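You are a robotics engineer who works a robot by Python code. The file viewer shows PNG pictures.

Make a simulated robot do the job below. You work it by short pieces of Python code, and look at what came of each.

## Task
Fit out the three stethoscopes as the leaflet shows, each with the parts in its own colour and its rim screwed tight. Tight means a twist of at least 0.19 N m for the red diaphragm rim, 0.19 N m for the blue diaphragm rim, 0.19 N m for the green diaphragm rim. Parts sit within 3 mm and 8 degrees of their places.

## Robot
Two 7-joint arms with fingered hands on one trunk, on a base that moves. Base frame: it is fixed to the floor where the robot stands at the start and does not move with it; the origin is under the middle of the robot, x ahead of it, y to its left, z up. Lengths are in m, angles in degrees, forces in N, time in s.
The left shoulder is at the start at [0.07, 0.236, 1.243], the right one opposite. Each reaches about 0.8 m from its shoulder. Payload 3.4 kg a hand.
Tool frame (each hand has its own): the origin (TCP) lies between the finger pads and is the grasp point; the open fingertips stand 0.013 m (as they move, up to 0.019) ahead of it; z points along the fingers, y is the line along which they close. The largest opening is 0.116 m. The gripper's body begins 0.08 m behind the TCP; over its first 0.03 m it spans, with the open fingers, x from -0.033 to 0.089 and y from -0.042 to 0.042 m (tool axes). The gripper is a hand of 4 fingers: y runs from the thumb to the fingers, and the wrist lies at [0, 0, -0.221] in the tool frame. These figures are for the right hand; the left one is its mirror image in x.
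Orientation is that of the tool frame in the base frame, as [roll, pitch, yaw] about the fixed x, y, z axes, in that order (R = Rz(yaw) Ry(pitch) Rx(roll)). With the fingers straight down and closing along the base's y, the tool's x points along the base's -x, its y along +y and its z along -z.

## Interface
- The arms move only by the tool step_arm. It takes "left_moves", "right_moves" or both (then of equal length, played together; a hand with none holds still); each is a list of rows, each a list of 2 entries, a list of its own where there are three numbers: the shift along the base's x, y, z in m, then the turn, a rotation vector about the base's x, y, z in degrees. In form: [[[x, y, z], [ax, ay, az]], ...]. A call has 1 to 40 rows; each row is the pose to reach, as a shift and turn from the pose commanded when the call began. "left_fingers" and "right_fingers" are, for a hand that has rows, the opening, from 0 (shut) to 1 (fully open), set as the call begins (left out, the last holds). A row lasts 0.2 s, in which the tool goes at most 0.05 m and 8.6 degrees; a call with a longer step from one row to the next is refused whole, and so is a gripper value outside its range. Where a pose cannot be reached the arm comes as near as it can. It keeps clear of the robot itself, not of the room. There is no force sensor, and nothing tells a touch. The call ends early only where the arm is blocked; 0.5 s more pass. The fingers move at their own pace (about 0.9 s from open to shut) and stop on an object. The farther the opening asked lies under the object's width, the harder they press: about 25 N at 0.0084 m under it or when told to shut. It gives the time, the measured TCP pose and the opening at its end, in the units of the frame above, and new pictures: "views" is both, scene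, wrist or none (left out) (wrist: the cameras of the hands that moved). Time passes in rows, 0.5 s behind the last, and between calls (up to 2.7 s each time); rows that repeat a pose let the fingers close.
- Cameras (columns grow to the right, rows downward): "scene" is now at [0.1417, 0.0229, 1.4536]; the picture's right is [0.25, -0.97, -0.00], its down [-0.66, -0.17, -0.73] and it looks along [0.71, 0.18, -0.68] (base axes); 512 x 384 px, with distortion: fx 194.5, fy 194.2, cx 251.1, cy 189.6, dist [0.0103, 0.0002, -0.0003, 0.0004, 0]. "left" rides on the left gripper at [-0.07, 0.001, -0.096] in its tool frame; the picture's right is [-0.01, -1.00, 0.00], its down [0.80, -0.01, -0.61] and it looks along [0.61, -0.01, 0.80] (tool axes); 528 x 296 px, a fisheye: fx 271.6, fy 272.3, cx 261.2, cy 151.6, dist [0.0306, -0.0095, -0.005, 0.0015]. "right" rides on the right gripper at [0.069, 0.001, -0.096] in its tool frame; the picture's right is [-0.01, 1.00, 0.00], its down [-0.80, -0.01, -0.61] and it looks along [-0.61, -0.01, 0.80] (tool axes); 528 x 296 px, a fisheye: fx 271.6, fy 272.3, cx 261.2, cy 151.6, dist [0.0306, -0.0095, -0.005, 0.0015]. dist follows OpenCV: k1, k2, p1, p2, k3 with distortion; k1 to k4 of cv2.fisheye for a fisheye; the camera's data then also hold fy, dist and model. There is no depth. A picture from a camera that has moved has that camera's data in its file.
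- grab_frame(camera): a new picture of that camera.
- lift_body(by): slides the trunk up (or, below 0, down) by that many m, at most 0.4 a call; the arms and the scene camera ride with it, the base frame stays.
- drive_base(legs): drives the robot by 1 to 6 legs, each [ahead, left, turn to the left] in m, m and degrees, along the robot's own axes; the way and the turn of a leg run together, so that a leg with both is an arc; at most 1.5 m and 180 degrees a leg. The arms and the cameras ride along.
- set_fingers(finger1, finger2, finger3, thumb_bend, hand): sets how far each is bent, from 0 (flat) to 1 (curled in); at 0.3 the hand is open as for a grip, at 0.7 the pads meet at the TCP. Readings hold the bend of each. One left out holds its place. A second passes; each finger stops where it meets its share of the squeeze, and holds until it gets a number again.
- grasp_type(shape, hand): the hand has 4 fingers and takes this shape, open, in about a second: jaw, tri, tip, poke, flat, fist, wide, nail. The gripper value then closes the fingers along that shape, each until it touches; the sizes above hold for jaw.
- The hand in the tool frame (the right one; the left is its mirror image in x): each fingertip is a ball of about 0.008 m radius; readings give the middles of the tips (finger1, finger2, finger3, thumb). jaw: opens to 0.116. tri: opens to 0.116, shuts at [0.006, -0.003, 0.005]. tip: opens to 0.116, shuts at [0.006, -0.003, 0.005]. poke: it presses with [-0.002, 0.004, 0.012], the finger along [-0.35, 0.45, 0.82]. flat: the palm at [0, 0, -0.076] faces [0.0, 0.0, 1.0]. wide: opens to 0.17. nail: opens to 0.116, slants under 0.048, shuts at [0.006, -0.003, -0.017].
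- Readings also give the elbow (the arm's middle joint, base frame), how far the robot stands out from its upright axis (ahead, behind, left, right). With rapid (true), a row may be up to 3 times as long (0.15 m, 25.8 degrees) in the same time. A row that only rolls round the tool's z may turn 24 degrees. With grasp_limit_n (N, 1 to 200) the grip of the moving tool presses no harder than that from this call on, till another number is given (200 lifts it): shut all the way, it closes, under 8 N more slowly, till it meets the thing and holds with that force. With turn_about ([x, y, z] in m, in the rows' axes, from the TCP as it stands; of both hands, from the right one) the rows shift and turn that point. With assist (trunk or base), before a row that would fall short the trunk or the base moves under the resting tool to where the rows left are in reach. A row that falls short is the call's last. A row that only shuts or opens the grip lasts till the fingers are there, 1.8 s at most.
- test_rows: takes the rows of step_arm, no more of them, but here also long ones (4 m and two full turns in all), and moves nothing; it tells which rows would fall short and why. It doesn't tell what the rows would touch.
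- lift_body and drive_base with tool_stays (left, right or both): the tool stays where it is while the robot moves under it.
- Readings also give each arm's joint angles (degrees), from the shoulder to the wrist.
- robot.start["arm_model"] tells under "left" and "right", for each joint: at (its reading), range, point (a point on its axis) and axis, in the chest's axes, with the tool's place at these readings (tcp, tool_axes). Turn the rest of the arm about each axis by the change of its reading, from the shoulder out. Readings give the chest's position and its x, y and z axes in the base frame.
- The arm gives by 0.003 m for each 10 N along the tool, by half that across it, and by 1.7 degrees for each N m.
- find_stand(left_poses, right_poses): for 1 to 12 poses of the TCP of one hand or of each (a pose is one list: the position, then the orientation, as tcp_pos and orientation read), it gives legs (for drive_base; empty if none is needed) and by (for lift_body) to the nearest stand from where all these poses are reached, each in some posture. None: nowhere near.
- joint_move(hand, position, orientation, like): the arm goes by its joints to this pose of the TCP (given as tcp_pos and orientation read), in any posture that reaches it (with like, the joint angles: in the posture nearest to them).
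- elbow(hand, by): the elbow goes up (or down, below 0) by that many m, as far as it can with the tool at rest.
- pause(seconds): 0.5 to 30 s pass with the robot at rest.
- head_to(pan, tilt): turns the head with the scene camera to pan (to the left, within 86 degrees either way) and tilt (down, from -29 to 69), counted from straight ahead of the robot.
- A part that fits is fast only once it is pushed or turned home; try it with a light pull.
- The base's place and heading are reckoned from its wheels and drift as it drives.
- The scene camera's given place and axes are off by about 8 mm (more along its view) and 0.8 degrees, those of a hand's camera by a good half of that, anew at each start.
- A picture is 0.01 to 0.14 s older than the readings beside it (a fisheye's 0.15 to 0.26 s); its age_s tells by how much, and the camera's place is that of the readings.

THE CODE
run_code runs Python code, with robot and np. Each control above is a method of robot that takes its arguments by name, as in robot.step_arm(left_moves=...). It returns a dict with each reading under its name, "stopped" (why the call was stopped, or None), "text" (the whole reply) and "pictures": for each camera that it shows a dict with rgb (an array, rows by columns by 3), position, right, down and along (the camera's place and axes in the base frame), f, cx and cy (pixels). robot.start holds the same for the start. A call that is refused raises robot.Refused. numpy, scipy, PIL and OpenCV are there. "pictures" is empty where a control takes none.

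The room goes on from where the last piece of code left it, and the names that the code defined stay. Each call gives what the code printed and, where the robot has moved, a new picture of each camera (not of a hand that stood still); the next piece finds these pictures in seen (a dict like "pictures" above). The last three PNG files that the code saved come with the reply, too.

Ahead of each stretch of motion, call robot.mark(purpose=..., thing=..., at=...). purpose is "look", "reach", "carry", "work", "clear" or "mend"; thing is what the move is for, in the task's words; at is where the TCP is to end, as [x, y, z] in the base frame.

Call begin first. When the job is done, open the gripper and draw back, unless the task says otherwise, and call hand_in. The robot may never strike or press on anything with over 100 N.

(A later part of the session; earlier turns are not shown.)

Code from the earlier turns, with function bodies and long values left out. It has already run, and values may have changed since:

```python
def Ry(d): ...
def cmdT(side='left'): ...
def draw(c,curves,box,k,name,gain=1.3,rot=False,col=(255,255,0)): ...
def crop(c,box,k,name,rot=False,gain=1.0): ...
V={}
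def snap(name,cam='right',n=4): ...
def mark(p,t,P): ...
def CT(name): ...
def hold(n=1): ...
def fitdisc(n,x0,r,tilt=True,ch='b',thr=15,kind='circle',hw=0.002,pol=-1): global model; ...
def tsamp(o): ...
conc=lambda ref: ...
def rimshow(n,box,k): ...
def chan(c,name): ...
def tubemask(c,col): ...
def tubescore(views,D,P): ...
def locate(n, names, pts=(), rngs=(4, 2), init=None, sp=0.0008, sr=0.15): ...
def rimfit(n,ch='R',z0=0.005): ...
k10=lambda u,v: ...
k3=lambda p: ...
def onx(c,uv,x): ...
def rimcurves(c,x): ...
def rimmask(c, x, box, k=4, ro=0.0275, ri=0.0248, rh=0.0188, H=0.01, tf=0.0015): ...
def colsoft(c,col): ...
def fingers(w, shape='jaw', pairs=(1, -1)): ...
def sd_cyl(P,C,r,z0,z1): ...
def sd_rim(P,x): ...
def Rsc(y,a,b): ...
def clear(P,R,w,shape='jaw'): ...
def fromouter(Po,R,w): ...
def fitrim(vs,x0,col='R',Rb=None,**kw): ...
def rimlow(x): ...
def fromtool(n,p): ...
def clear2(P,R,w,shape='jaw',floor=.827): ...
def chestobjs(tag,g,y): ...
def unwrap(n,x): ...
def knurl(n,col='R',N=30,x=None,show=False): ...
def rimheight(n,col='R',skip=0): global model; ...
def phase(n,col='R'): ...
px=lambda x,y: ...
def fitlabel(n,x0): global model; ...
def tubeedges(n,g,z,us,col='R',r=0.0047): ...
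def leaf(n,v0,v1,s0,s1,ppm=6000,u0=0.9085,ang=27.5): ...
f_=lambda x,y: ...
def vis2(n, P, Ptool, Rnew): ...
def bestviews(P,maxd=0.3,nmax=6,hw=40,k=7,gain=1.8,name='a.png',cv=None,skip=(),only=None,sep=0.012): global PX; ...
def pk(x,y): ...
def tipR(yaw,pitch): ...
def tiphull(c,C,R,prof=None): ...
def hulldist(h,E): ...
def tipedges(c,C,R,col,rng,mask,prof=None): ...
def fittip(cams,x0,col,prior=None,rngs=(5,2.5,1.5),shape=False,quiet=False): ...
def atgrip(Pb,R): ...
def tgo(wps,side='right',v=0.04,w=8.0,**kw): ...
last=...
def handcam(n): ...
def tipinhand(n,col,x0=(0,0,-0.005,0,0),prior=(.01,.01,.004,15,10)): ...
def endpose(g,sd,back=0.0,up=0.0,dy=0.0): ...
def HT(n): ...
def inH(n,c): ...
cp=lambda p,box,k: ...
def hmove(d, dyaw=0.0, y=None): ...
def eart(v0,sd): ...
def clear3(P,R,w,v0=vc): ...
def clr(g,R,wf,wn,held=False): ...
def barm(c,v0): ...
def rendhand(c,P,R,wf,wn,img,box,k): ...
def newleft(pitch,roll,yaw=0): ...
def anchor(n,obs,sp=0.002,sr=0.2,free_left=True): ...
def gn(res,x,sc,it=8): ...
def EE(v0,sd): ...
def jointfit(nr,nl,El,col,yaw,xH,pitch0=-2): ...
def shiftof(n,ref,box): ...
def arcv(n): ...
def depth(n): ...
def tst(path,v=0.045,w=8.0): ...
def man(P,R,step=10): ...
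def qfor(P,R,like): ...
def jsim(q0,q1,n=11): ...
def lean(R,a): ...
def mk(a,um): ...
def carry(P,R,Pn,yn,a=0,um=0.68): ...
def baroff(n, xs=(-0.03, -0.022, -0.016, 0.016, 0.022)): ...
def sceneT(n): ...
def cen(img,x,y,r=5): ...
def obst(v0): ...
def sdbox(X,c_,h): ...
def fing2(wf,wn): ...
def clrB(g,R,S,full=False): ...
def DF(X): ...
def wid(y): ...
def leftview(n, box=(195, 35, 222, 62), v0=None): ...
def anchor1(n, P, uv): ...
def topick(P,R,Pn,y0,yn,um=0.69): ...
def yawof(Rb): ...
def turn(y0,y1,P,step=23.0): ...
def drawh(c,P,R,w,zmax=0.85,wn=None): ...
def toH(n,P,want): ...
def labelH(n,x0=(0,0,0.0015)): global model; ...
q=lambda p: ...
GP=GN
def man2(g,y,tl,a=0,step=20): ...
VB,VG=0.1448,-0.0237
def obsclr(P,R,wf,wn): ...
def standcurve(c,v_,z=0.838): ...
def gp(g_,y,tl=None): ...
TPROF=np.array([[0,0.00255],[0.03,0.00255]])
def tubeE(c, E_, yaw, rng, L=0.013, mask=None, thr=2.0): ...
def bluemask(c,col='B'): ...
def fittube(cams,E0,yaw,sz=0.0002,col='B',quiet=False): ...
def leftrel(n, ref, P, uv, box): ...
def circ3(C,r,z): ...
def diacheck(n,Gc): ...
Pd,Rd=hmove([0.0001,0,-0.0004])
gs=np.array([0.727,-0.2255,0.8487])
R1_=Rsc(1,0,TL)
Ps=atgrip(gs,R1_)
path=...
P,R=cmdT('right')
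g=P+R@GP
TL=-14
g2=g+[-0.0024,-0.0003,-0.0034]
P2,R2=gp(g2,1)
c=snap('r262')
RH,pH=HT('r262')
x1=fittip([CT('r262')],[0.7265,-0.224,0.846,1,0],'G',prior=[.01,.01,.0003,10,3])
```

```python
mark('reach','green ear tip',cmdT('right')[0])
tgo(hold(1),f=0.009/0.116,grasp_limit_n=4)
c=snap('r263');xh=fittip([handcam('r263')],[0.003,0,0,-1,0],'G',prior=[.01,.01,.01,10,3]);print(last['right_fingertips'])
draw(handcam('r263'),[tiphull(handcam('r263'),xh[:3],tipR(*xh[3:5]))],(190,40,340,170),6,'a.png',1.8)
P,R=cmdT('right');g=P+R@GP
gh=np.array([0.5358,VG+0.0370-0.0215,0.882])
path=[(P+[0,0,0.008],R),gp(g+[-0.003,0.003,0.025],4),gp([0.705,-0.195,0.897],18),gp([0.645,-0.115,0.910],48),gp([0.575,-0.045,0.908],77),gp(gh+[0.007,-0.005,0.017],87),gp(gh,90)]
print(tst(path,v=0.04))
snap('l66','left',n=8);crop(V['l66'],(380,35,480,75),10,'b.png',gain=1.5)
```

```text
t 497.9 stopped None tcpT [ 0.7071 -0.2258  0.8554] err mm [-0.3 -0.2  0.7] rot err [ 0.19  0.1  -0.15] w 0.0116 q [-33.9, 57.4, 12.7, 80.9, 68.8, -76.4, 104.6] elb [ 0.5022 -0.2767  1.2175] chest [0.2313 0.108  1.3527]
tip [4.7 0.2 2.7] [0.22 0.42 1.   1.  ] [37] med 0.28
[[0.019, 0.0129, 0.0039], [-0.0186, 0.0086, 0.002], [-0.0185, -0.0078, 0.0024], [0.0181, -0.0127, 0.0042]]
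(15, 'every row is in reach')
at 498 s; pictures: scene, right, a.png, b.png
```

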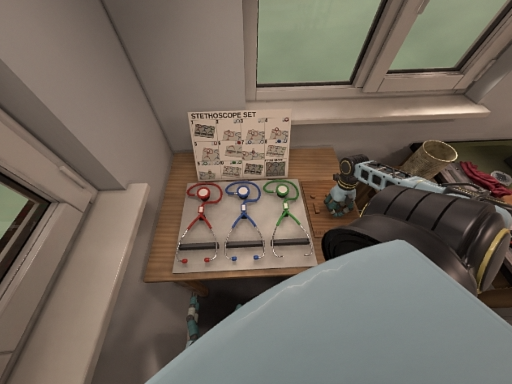

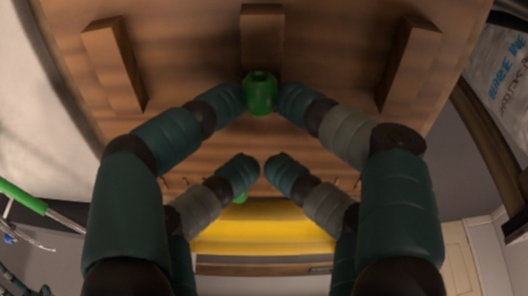

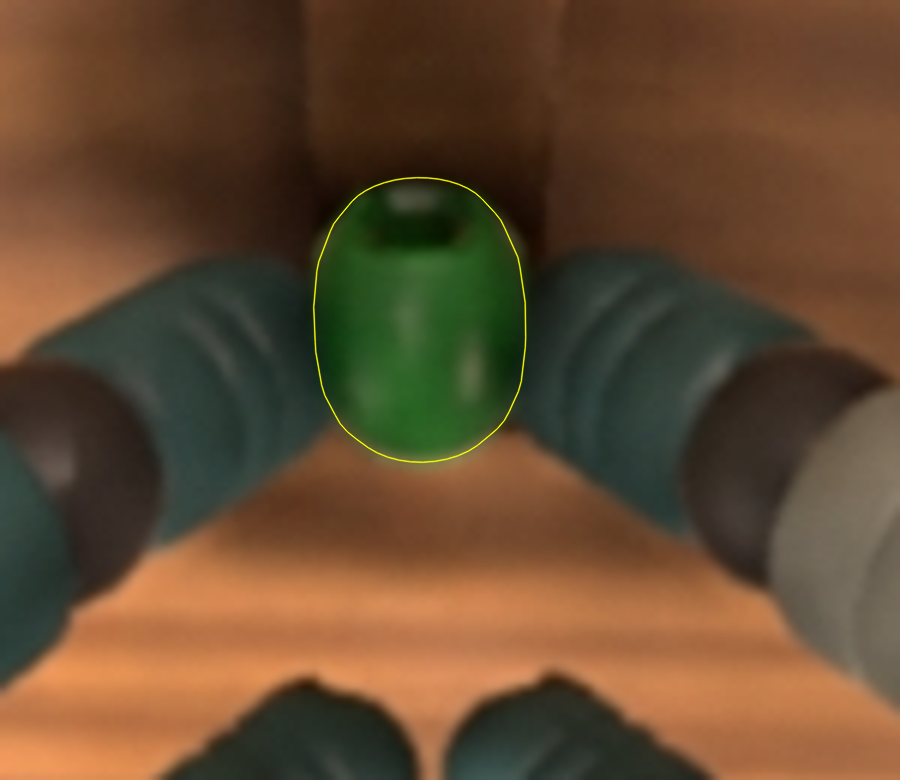

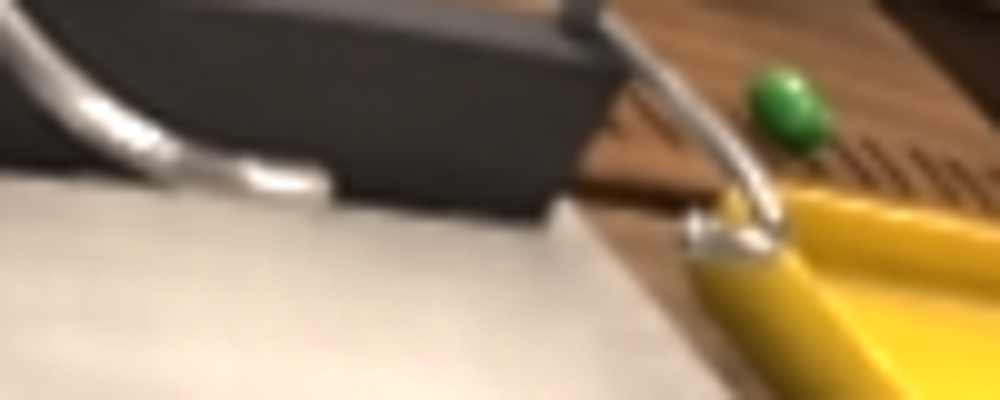

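```python
mark('carry','green ear tip',path[-1][0])
tgo(path,v=0.04,ease=1)
c=snap('r264');xh2=fittip([handcam('r264')],[0.0039,0,0.0012,0,0],'G',prior=[.01,.01,.0002,10,3]);print(last['right_fingertips'],HT('r264')[1])
E1,yw1,Es=fittube([CT('r264')],[0.5358,VG+0.0368,0.8672],90,col='G')
RH,pH=HT('r264');print(np.round(RH.T@(E1-pH)*1e3,1),np.degrees(np.arctan2(RH[1,0],RH[0,0])))
c=CT('r264');draw(c,[tiphull(c,E1,tipR(yw1,0),TPROF)],(200,0,320,130),7,'a.png',1.3)
snap('l67','left',n=8);crop(V['l67'],(380,25,460,70),12,'b.png',gain=1.7)
```

```text
t 501.7 stopped None tcpT [ 0.5352 -0.025   0.892 ] err mm [-0.1  0.4  0.6] rot err [ 0.1 -0.   0. ] w 0.009 q [-25.9, 56.4, -30.0, 133.3, 25.0, -91.8, 85.5] elb [ 0.4972 -0.2618  1.196 ] chest [0.2309 0.1076 1.3521]
tip [3.3 0.3 1.2] [-1.13 -0.11  1.    1.  ] [31] med 0.32
[[0.0193, 0.0122, 0.004], [-0.0192, 0.0068, 0.003], [-0.0182, -0.0075, 0.0025], [0.0181, -0.0133, 0.0043]] [ 0.5347 -0.0067  0.8823]
tube end [536.   13.9 867.2] yaw 89.2 scale 0.95 [62]
[ 20.5  -1.3 -15.2] 90.02613190231415
at 502 s; pictures: scene, right, a.png, b.png
```

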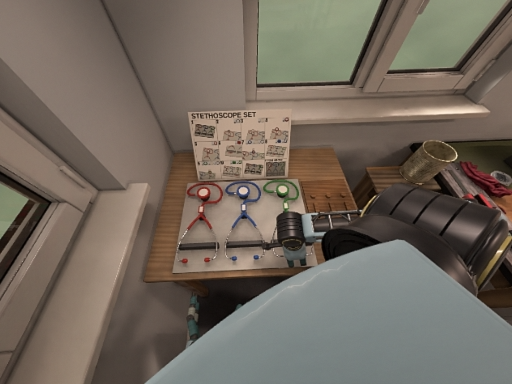

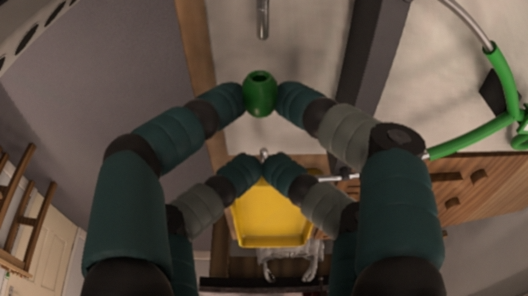

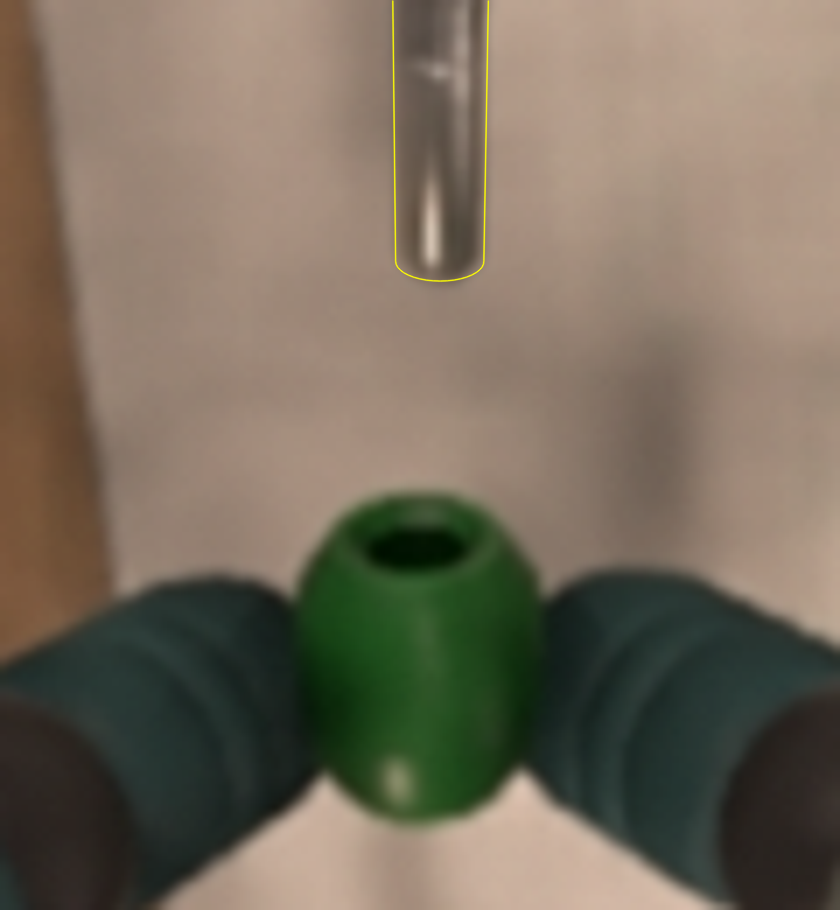

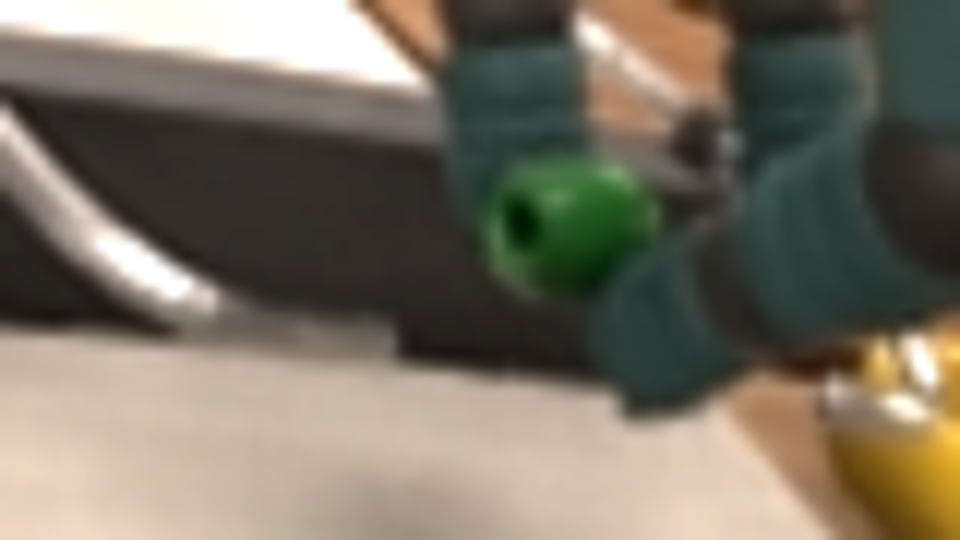

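```python
Pd,Rd=toH('r264',E1,[0.0168,0.0003,0.0009]);P,_=cmdT('right')
mark('carry','green ear tip',Pd)
tgo([(Pd,Rd)],v=0.009,ease=1)
c=snap('r265');xh=fittip([handcam('r265')],[0.0033,0,0.0012,0,0],'G',prior=[.01,.01,.0002,10,3]);print(last['right_fingertips'],HT('r265')[1])
E2,yw2,Es=fittube([CT('r265')],E1,90,col='G')
RH,pH=HT('r265');print('end in H',np.round(RH.T@(E2-pH)*1e3,1))
snap('l68','left',n=8)
c=CT('r265');draw(c,[tiphull(c,E2,tipR(yw2,0),TPROF)],(205,20,315,130),8,'a.png',1.4)
crop(V['l68'],(392,38,442,68),20,'b.png',gain=1.9)
```

```text
t 502.9 stopped None tcpT [ 0.5369 -0.0221  0.8763] err mm [-0.  -0.4  1. ] rot err [ 0.1 -0.   0. ] w 0.0098 q [-24.3, 54.1, -31.7, 129.6, 23.6, -90.6, 84.2] elb [ 0.493  -0.2557  1.1862] chest [0.2309 0.1077 1.3521]
tip [3.1 0.1 1.2] [ 0.68 -0.66  1.    1.  ] [32] med 0.3
[[0.019, 0.0115, 0.006], [-0.0184, 0.0079, 0.003], [-0.0182, -0.0075, 0.0025], [0.0182, -0.0138, 0.004]] [ 0.5376 -0.0029  0.8661]
tube end [536.6  15.  867.2] yaw 89.8 scale 0.94 [66]
end in H [17.9  1.   1. ]
at 503 s; pictures: scene, right, a.png, b.png
```

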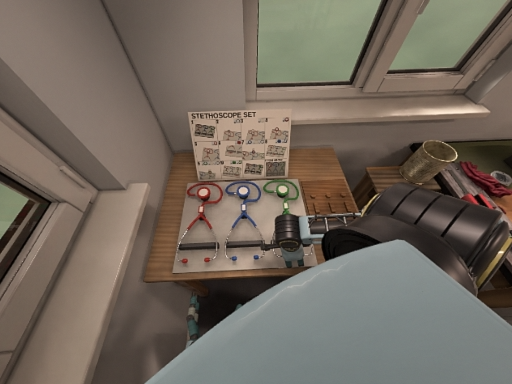

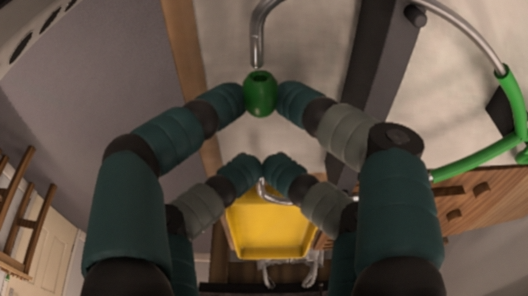

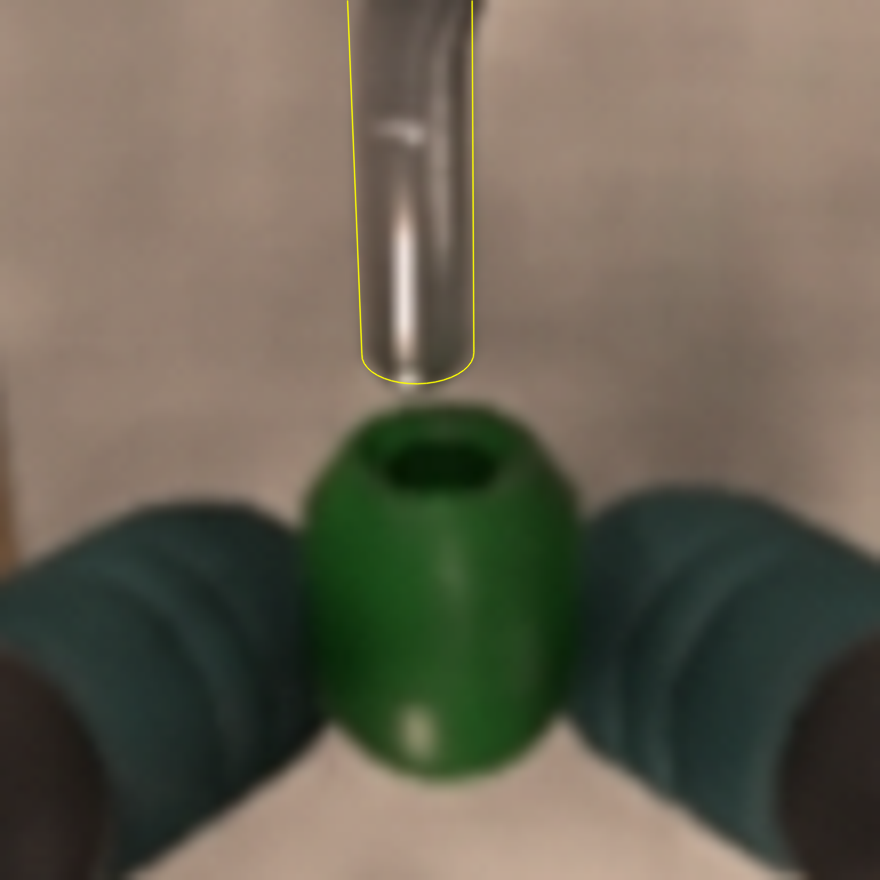

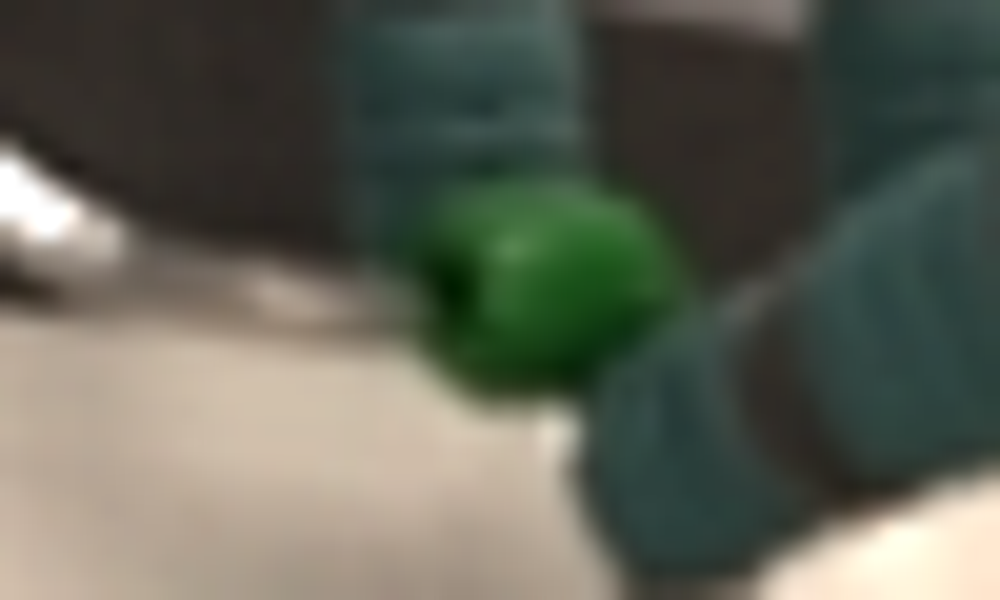

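```python
Pd,Rd=hmove([0.0036,0.0009,-0.0015]);P,_=cmdT('right')
mark('work','green ear tip',Pd)
tgo([(P+(Pd-P)*[1,0.4,1],Rd),(Pd,Rd)],v=0.003)
c=snap('r266');print(last['right_fingertips'],HT('r266')[1])
snap('l69','left',n=8)
crop(V['r266'],(205,20,315,130),8,'a.png',gain=1.4)
crop(V['l69'],(392,38,442,68),20,'b.png',gain=1.9)
```

```text
t 503.9 stopped None tcpT [ 0.5358 -0.0175  0.8743] err mm [-0.2  0.6  0.5] rot err [ 0.4   0.1  -0.12] w 0.0094 q [-23.6, 53.1, -32.3, 129.3, 23.1, -91.1, 84.1] elb [ 0.4927 -0.2521  1.1825] chest [0.2309 0.1077 1.3521]
[[0.0185, 0.0127, 0.0047], [-0.0184, 0.0079, 0.003], [-0.0193, -0.009, 0.0037], [0.0183, -0.0131, 0.005]] [0.5364 0.0011 0.8642]
at 504 s; pictures: scene, right, a.png, b.png
```

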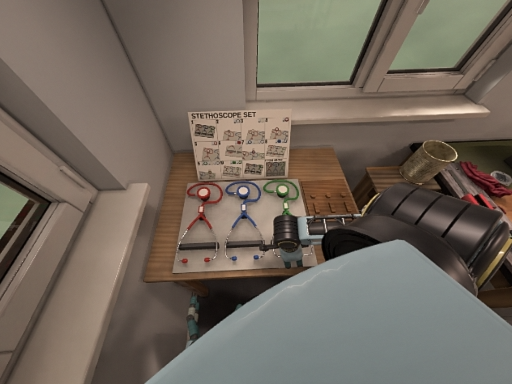

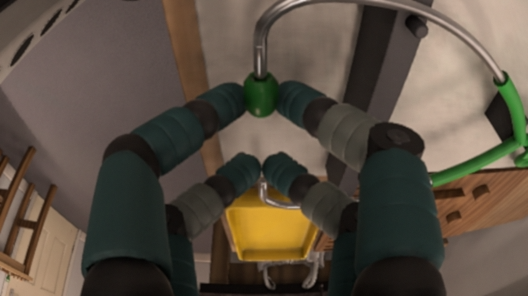

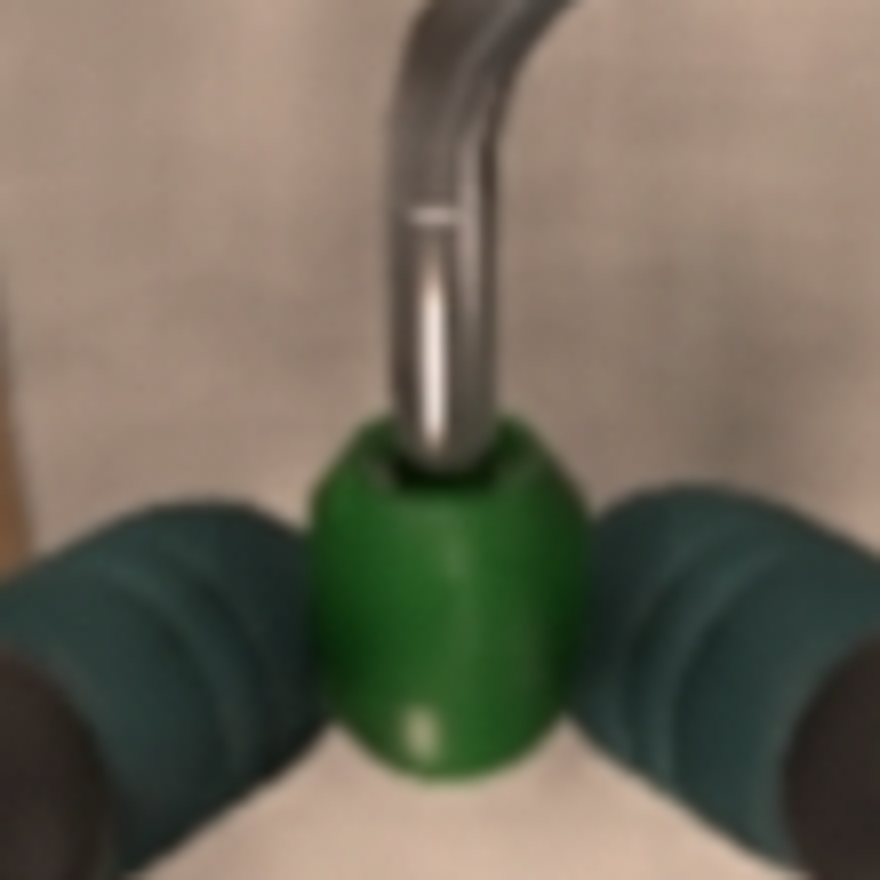

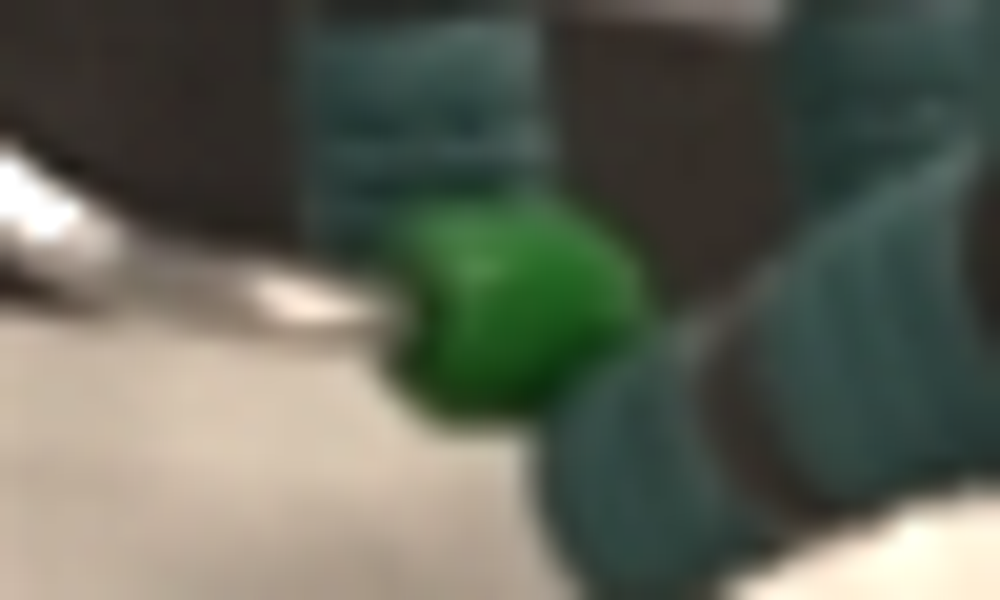

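```python
Pd,Rd=hmove([0.0036,0.0001,-0.0001])
tgo([(Pd,Rd)],v=0.002)
c=snap('r267');print(last['right_fingertips'],HT('r267')[1])
snap('l70','left',n=8)
crop(V['r267'],(205,20,315,130),8,'a.png',gain=1.4)
crop(V['l70'],(392,38,442,68),20,'b.png',gain=1.9)
```

```text
t 504.7 stopped None tcpT [ 0.5353 -0.0141  0.874 ] err mm [-0.6  0.5  0.3] rot err [ 0.1 -0.  -0.1] w 0.0095 q [-22.9, 52.3, -32.8, 128.8, 22.8, -91.7, 83.9] elb [ 0.4914 -0.2495  1.1807] chest [0.2309 0.1073 1.3521]
[[0.0185, 0.0127, 0.0047], [-0.0199, 0.01, 0.0044], [-0.0192, -0.0105, 0.0031], [0.0183, -0.0131, 0.005]] [0.5357 0.0032 0.8651]
at 505 s; pictures: scene, a.png, b.png
```

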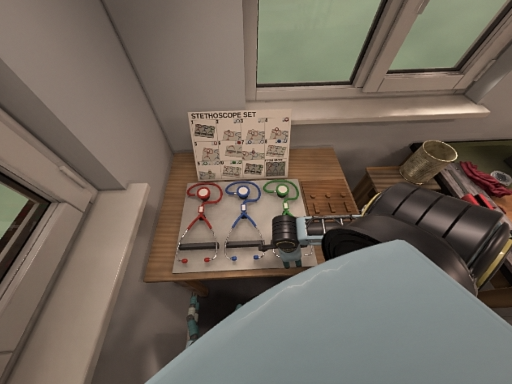

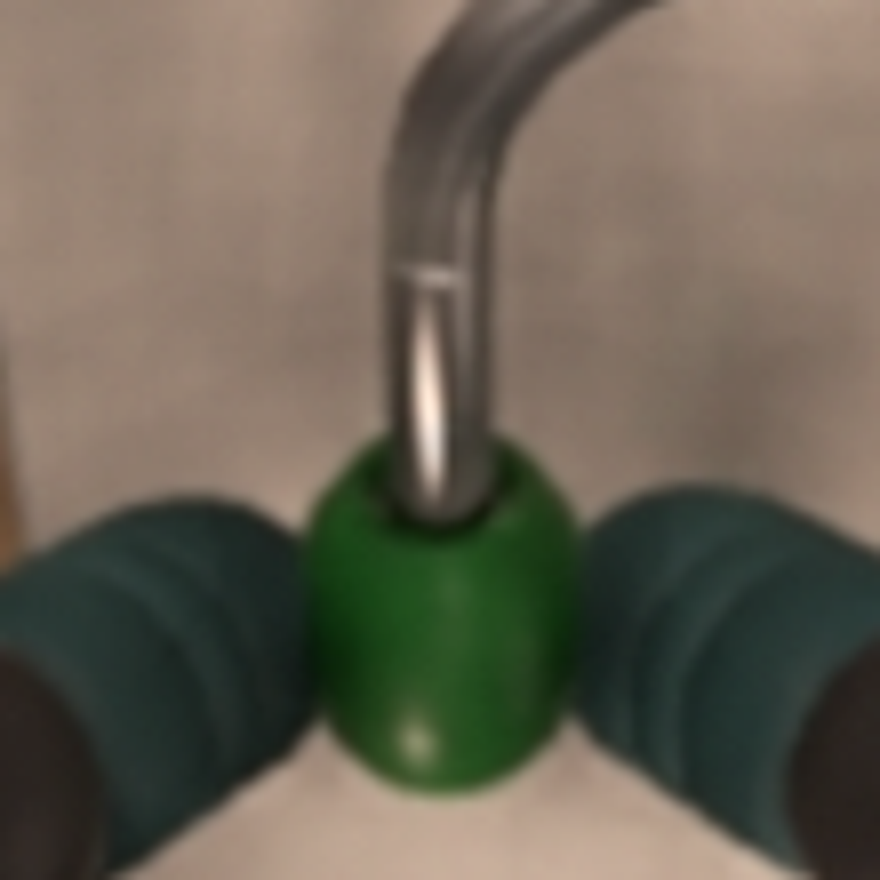

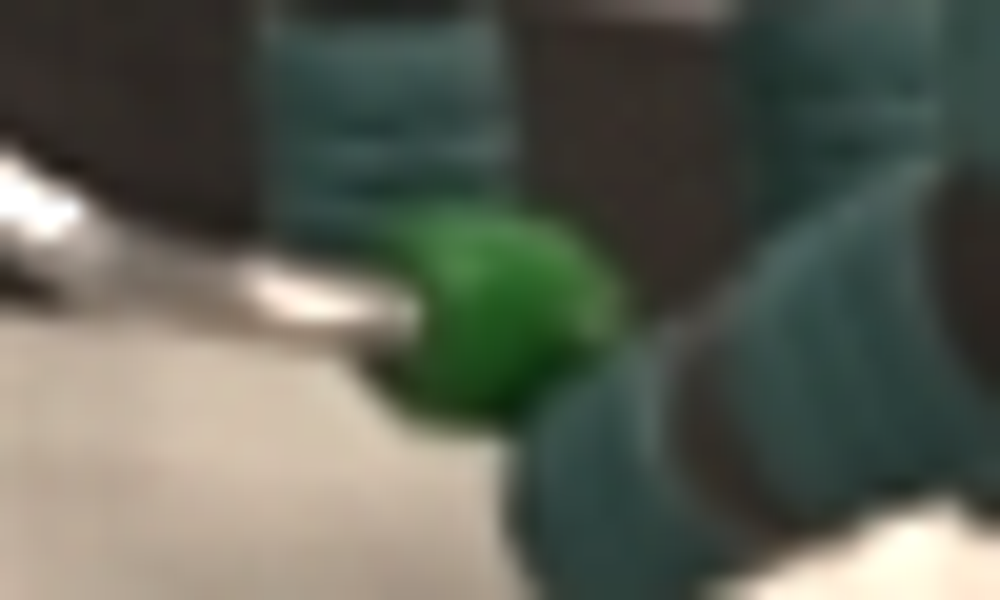

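```python
Pd,Rd=hmove([0.0022,0.0001,0.0011])
tgo([(Pd,Rd)],v=0.005)
c=snap('r268');print(last['right_fingertips'],HT('r268')[1])
snap('l71','left',n=8)
crop(V['r268'],(205,20,315,130),8,'a.png',gain=1.4)
crop(V['l71'],(392,38,442,68),20,'b.png',gain=1.9)
```

```text
t 505.3 stopped None tcpT [ 0.536  -0.0114  0.8746] err mm [ 0.2  1.  -0.2] rot err [ 0.1 -0.  -0.1] w 0.0095 q [-22.7, 52.0, -33.0, 129.1, 22.7, -92.2, 84.0] elb [ 0.4925 -0.2467  1.1727] chest [0.231  0.1073 1.3521]
[[0.0185, 0.0127, 0.0047], [-0.0199, 0.01, 0.0044], [-0.0192, -0.0105, 0.0031], [0.0183, -0.0131, 0.005]] [0.5355 0.0056 0.8647]
at 505 s; pictures: scene, a.png, b.png
```

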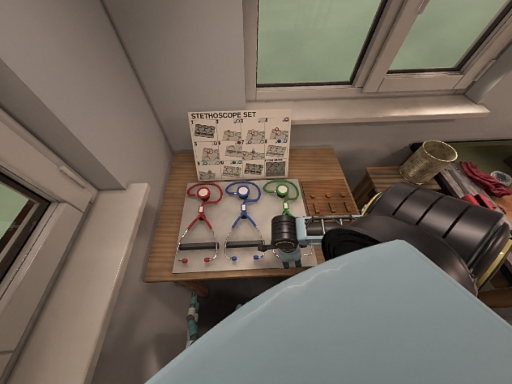

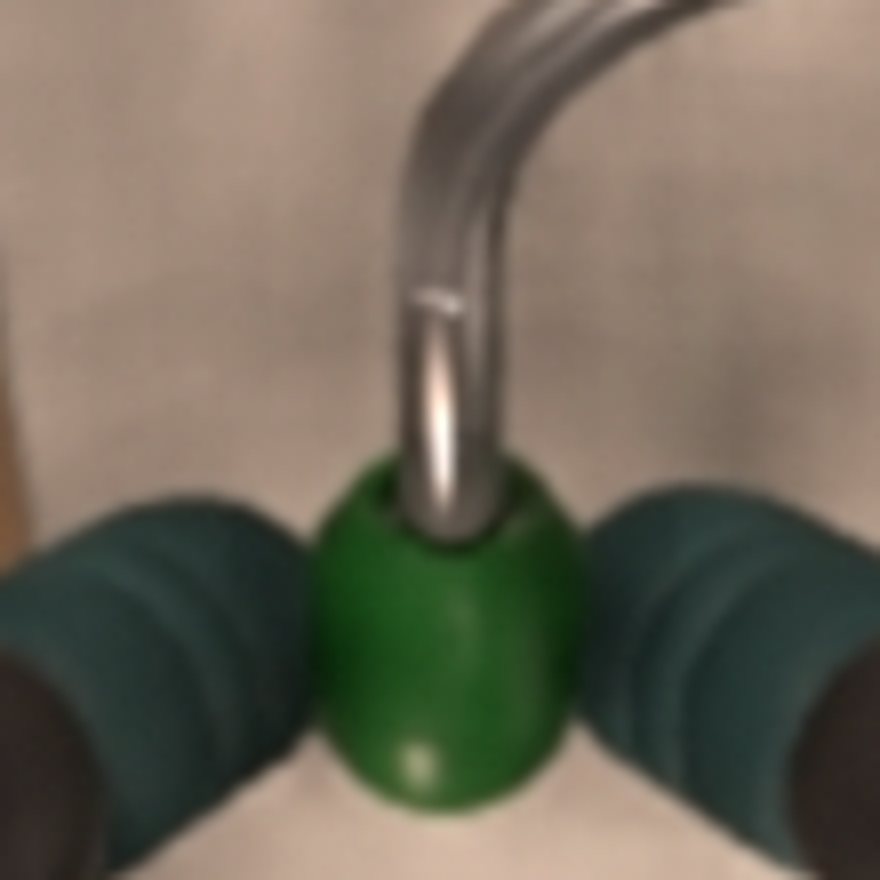

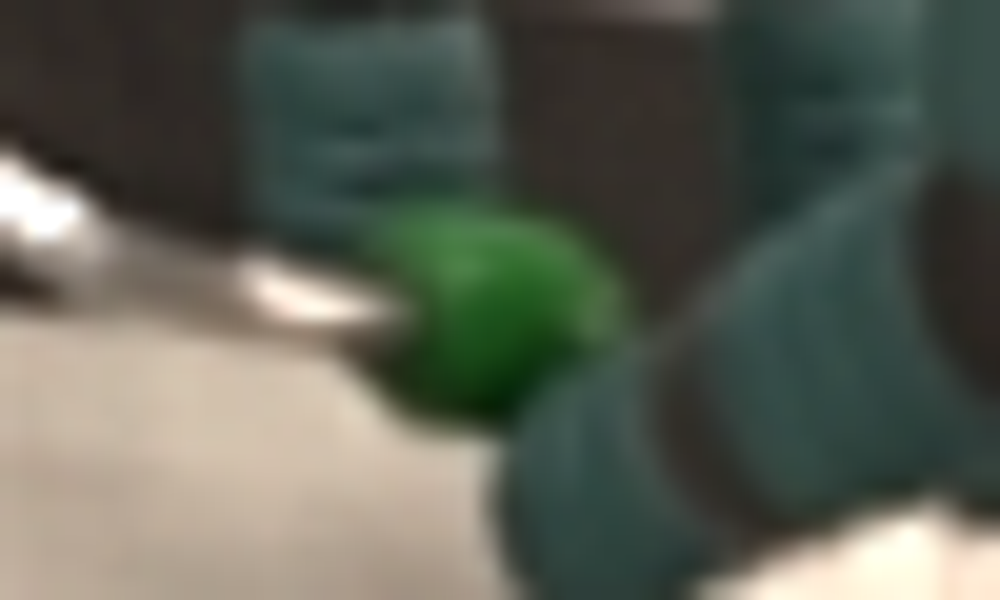

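```python
P,R=cmdT('right');RH=R@Rsc(0,0,TL).T;g=P+R@GP;mH=np.array([0.0098,0.0001,0.0023]);M=g+RH@mH
Q=RH@Ry(6.5)@RH.T;Rn=Q@R;Pn=M+Q@(P-M)+RH@np.array([-0.0012,0,-0.0004]);TL=-20.5
mark('mend','green ear tip',Pn)
tgo([(Pn,Rn),(Pn,Rn)],f=0.006/0.116,grasp_limit_n=8)
c=snap('r269');print(last['right_fingertips'],HT('r269')[1])
snap('l72','left',n=8)
crop(V['r269'],(205,20,315,130),8,'a.png',gain=1.4)
crop(V['l72'],(392,38,442,68),20,'b.png',gain=1.9)
```

```text
t 505.9 stopped None tcpT [ 0.5343 -0.0121  0.8778] err mm [-1.5  0.5  0.4] rot err [-0.1  -0.19 -0.13] w 0.0094 q [-17.2, 47.0, -37.0, 126.1, 20.2, -101.9, 83.7] elb [ 0.4892 -0.2263  1.1532] chest [0.2309 0.1082 1.3521]
[[0.0191, 0.012, 0.0051], [-0.0191, 0.0067, 0.003], [-0.0178, -0.006, 0.0021], [0.018, -0.0121, 0.0037]] [0.5349 0.0057 0.866 ]
at 506 s; pictures: scene, right, a.png, b.png
```

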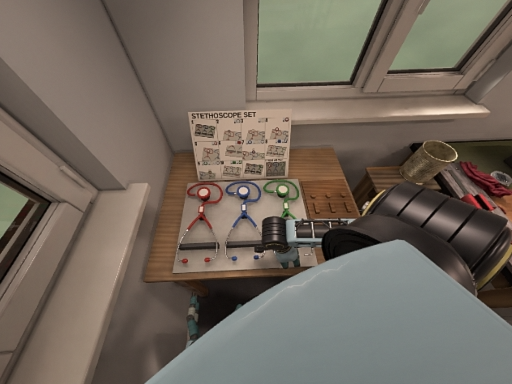

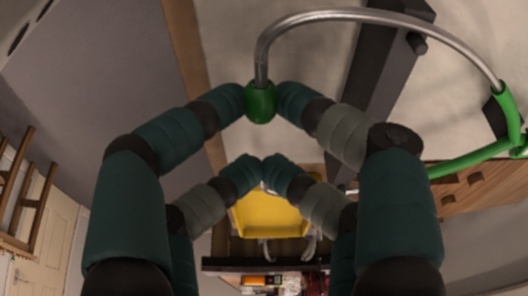

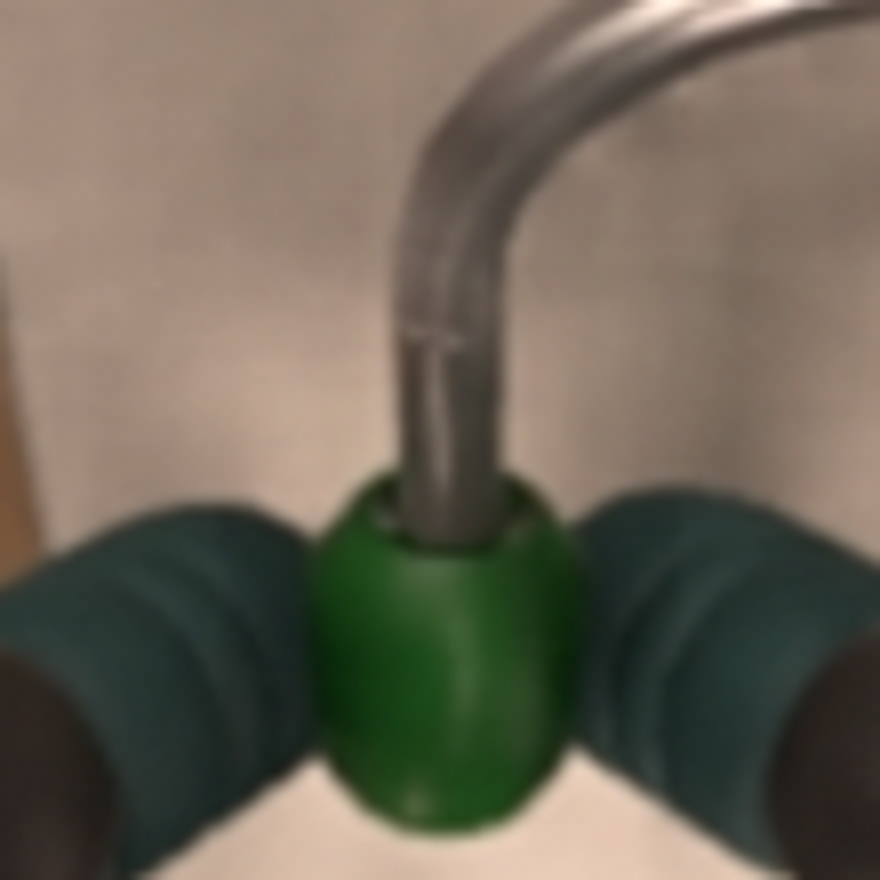

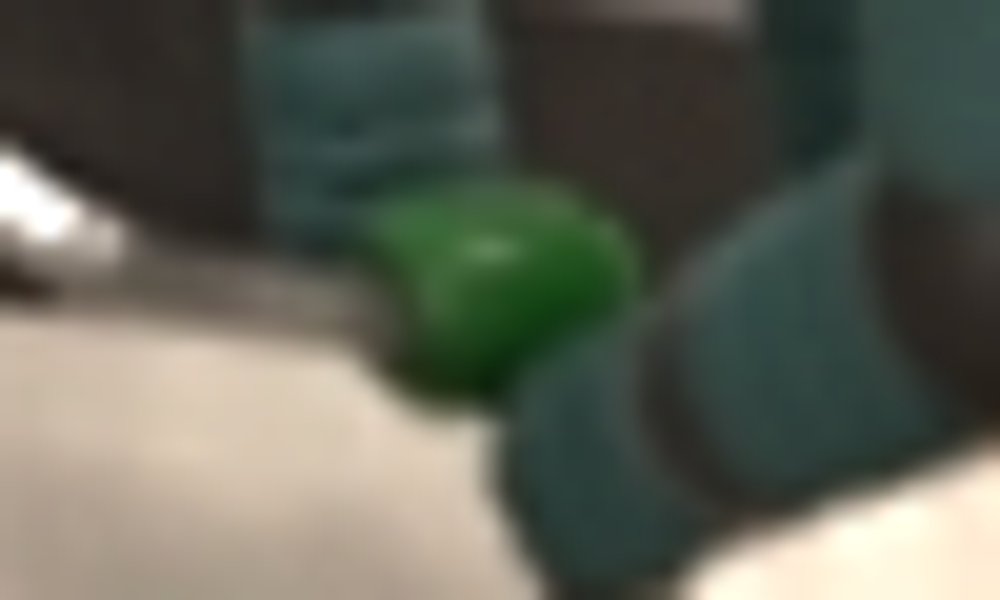

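```python
Pd,Rd=hmove([0.0034,0.0,-0.0009]);P,_=cmdT('right')
mark('work','green ear tip',Pd)
tgo([(P+(Pd-P)*[1,0.35,1],Rd),(Pd,Rd)],v=0.003)
c=snap('r270');print(last['right_fingertips'],HT('r270')[1])
snap('l73','left',n=8)
crop(V['r270'],(205,20,315,140),8,'a.png',gain=1.4)
crop(V['l73'],(392,38,442,68),20,'b.png',gain=1.9)
```

```text
t 506.7 stopped None tcpT [ 0.5349 -0.0089  0.8765] err mm [-0.9  0.3 -0. ] rot err [-0.1  -0.19 -0.13] w 0.0094 q [-16.5, 46.2, -37.4, 125.6, 20.0, -102.4, 83.6] elb [ 0.491  -0.2237  1.1513] chest [0.2308 0.1068 1.3531]
[[0.0191, 0.012, 0.0051], [-0.0191, 0.0067, 0.003], [-0.0178, -0.006, 0.0021], [0.018, -0.0121, 0.0037]] [0.5358 0.007  0.8653]
at 507 s; pictures: scene, a.png, b.png
```

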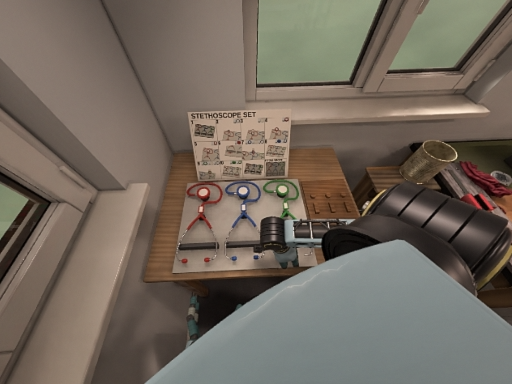

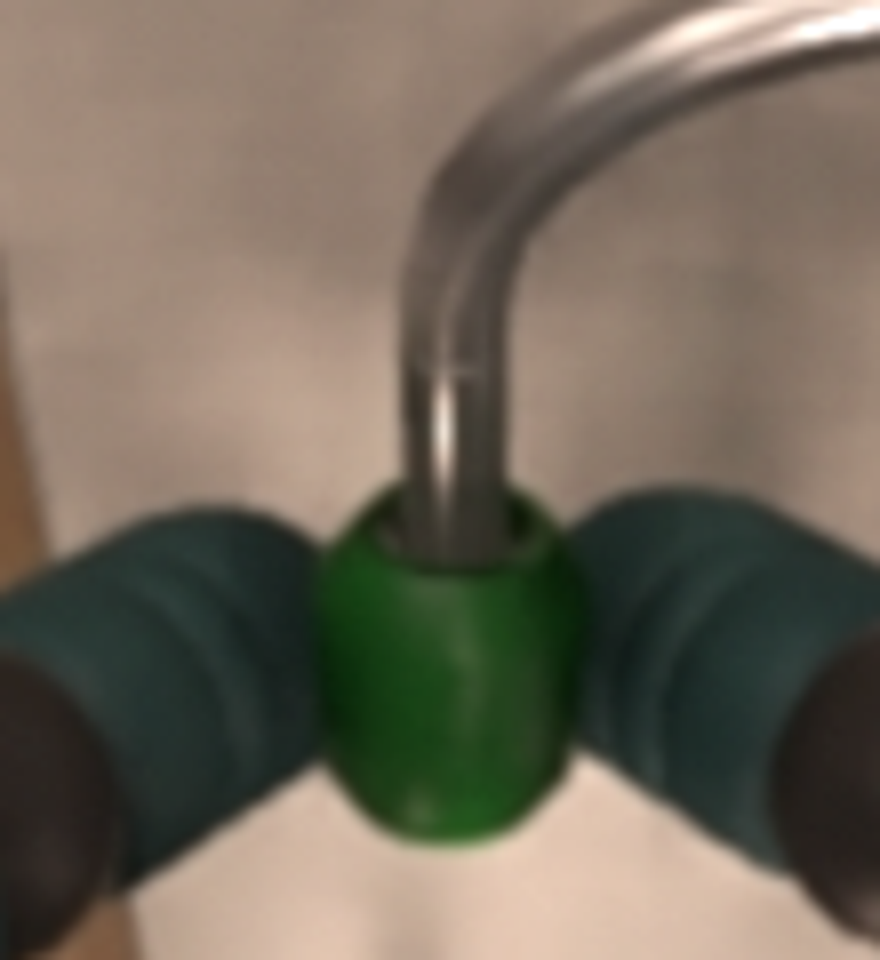

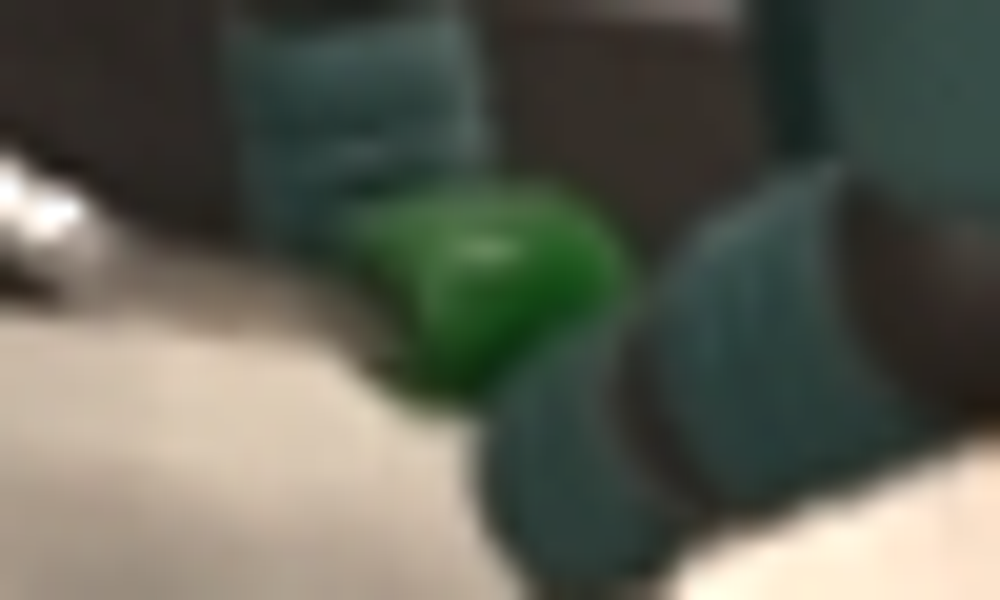

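```python
Pd,Rd=hmove([0.0090,-0.0002,-0.0005]);P,R=cmdT('right')
mark('work','green ear tip',Pd)
tgo([(P+[0,0,-0.0005],R),(P+[0,0,-0.0005],R),(Pd,Rd)],v=0.003,f=0.002/0.116,grasp_limit_n=22)
c=snap('r271');print(last['right_fingertips'],HT('r271')[1])
snap('l74','left',n=8)
crop(V['r271'],(205,20,315,140),8,'a.png',gain=1.4)
crop(V['l74'],(392,38,442,68),20,'b.png',gain=1.9)
```

```text
t 508.3 stopped None tcpT [ 0.5366 -0.008   0.8728] err mm [ 0.6 -7.8 -3.2] rot err [-0.8  -0.09 -0.26] w 0.0081 q [-15.1, 44.4, -38.5, 124.0, 19.1, -103.7, 83.4] elb [ 0.4889 -0.2199  1.1492] chest [0.2322 0.1027 1.3525]
[[0.0197, 0.0074, 0.0031], [-0.019, 0.0052, 0.0021], [-0.0193, -0.0051, 0.0015], [0.0172, -0.0084, 0.0032]] [0.5361 0.0079 0.8607]
at 508 s; pictures: scene, right, a.png, b.png
```

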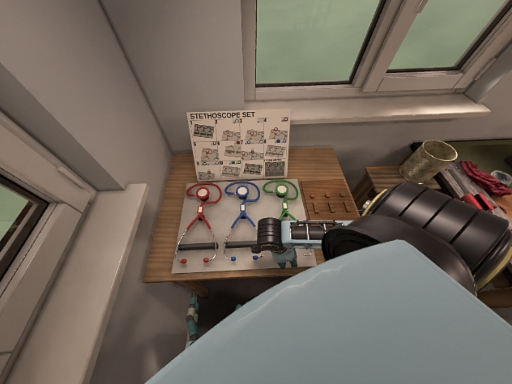

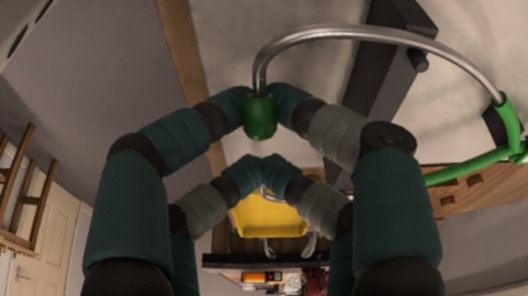

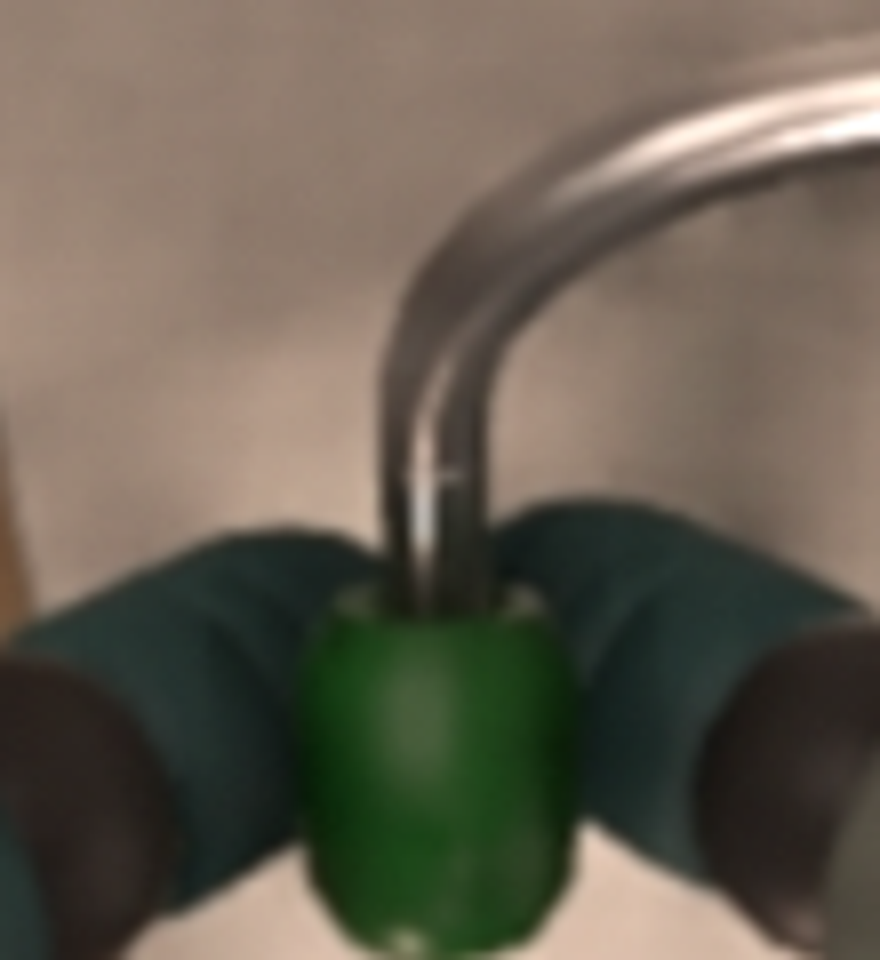

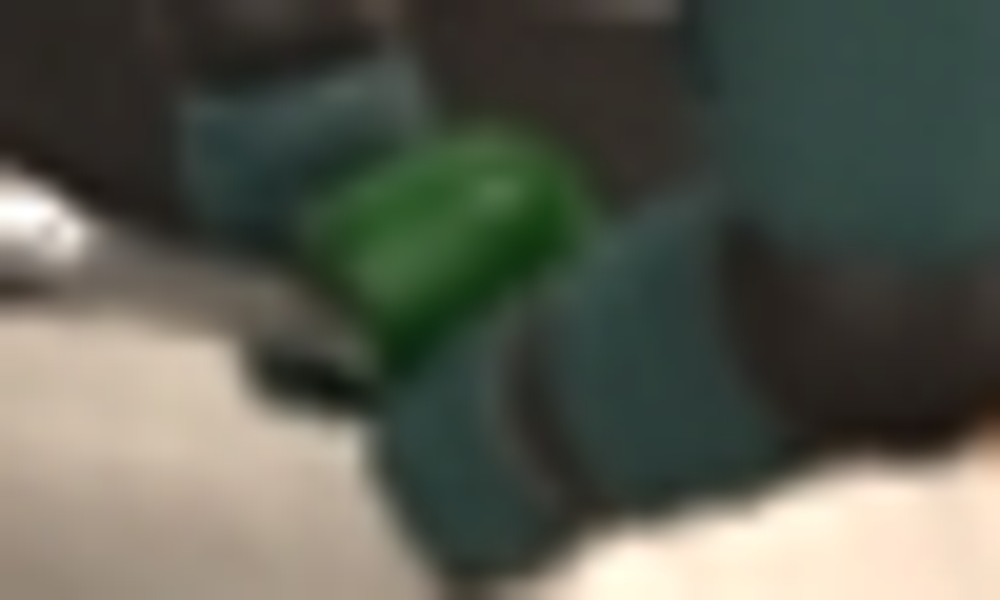

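```python
snap('r272',n=8);snap('l75','left',n=10)
RH,pH=HT('r272');print(pH)
for p0 in (25,35):
    xh=fittip([handcam('r272')],[-0.001,0,0.009,0,p0],'G',prior=[.01,.01,.004,10,15])
draw(handcam('r272'),[tiphull(handcam('r272'),xh[:3],tipR(*xh[3:5]))],(205,50,315,170),8,'a.png',1.7)
crop(V['r272'],(205,50,315,170),8,'c.png',gain=2.3)
crop(V['l75'],(385,33,445,73),16,'b.png',gain=2.0)
print(shiftof('l75','l69',(228,10,300,60)),shiftof('l73','l69',(228,10,300,60)),shiftof('l69','l66',(228,10,300,60)))
```

```text
[0.5361 0.0079 0.8607]
tip [-8.9  0.6  3.5] [ 1.09 33.9   1.    1.  ] [30] med 0.43
tip [-7.8  0.5  4.1] [-0.18 41.62  1.    1.  ] [31] med 0.38
[-2.2821  0.3126] [-0.3699  0.0272] [ 0.3126 -0.0466]
at 508 s; pictures: a.png, c.png, b.png
```

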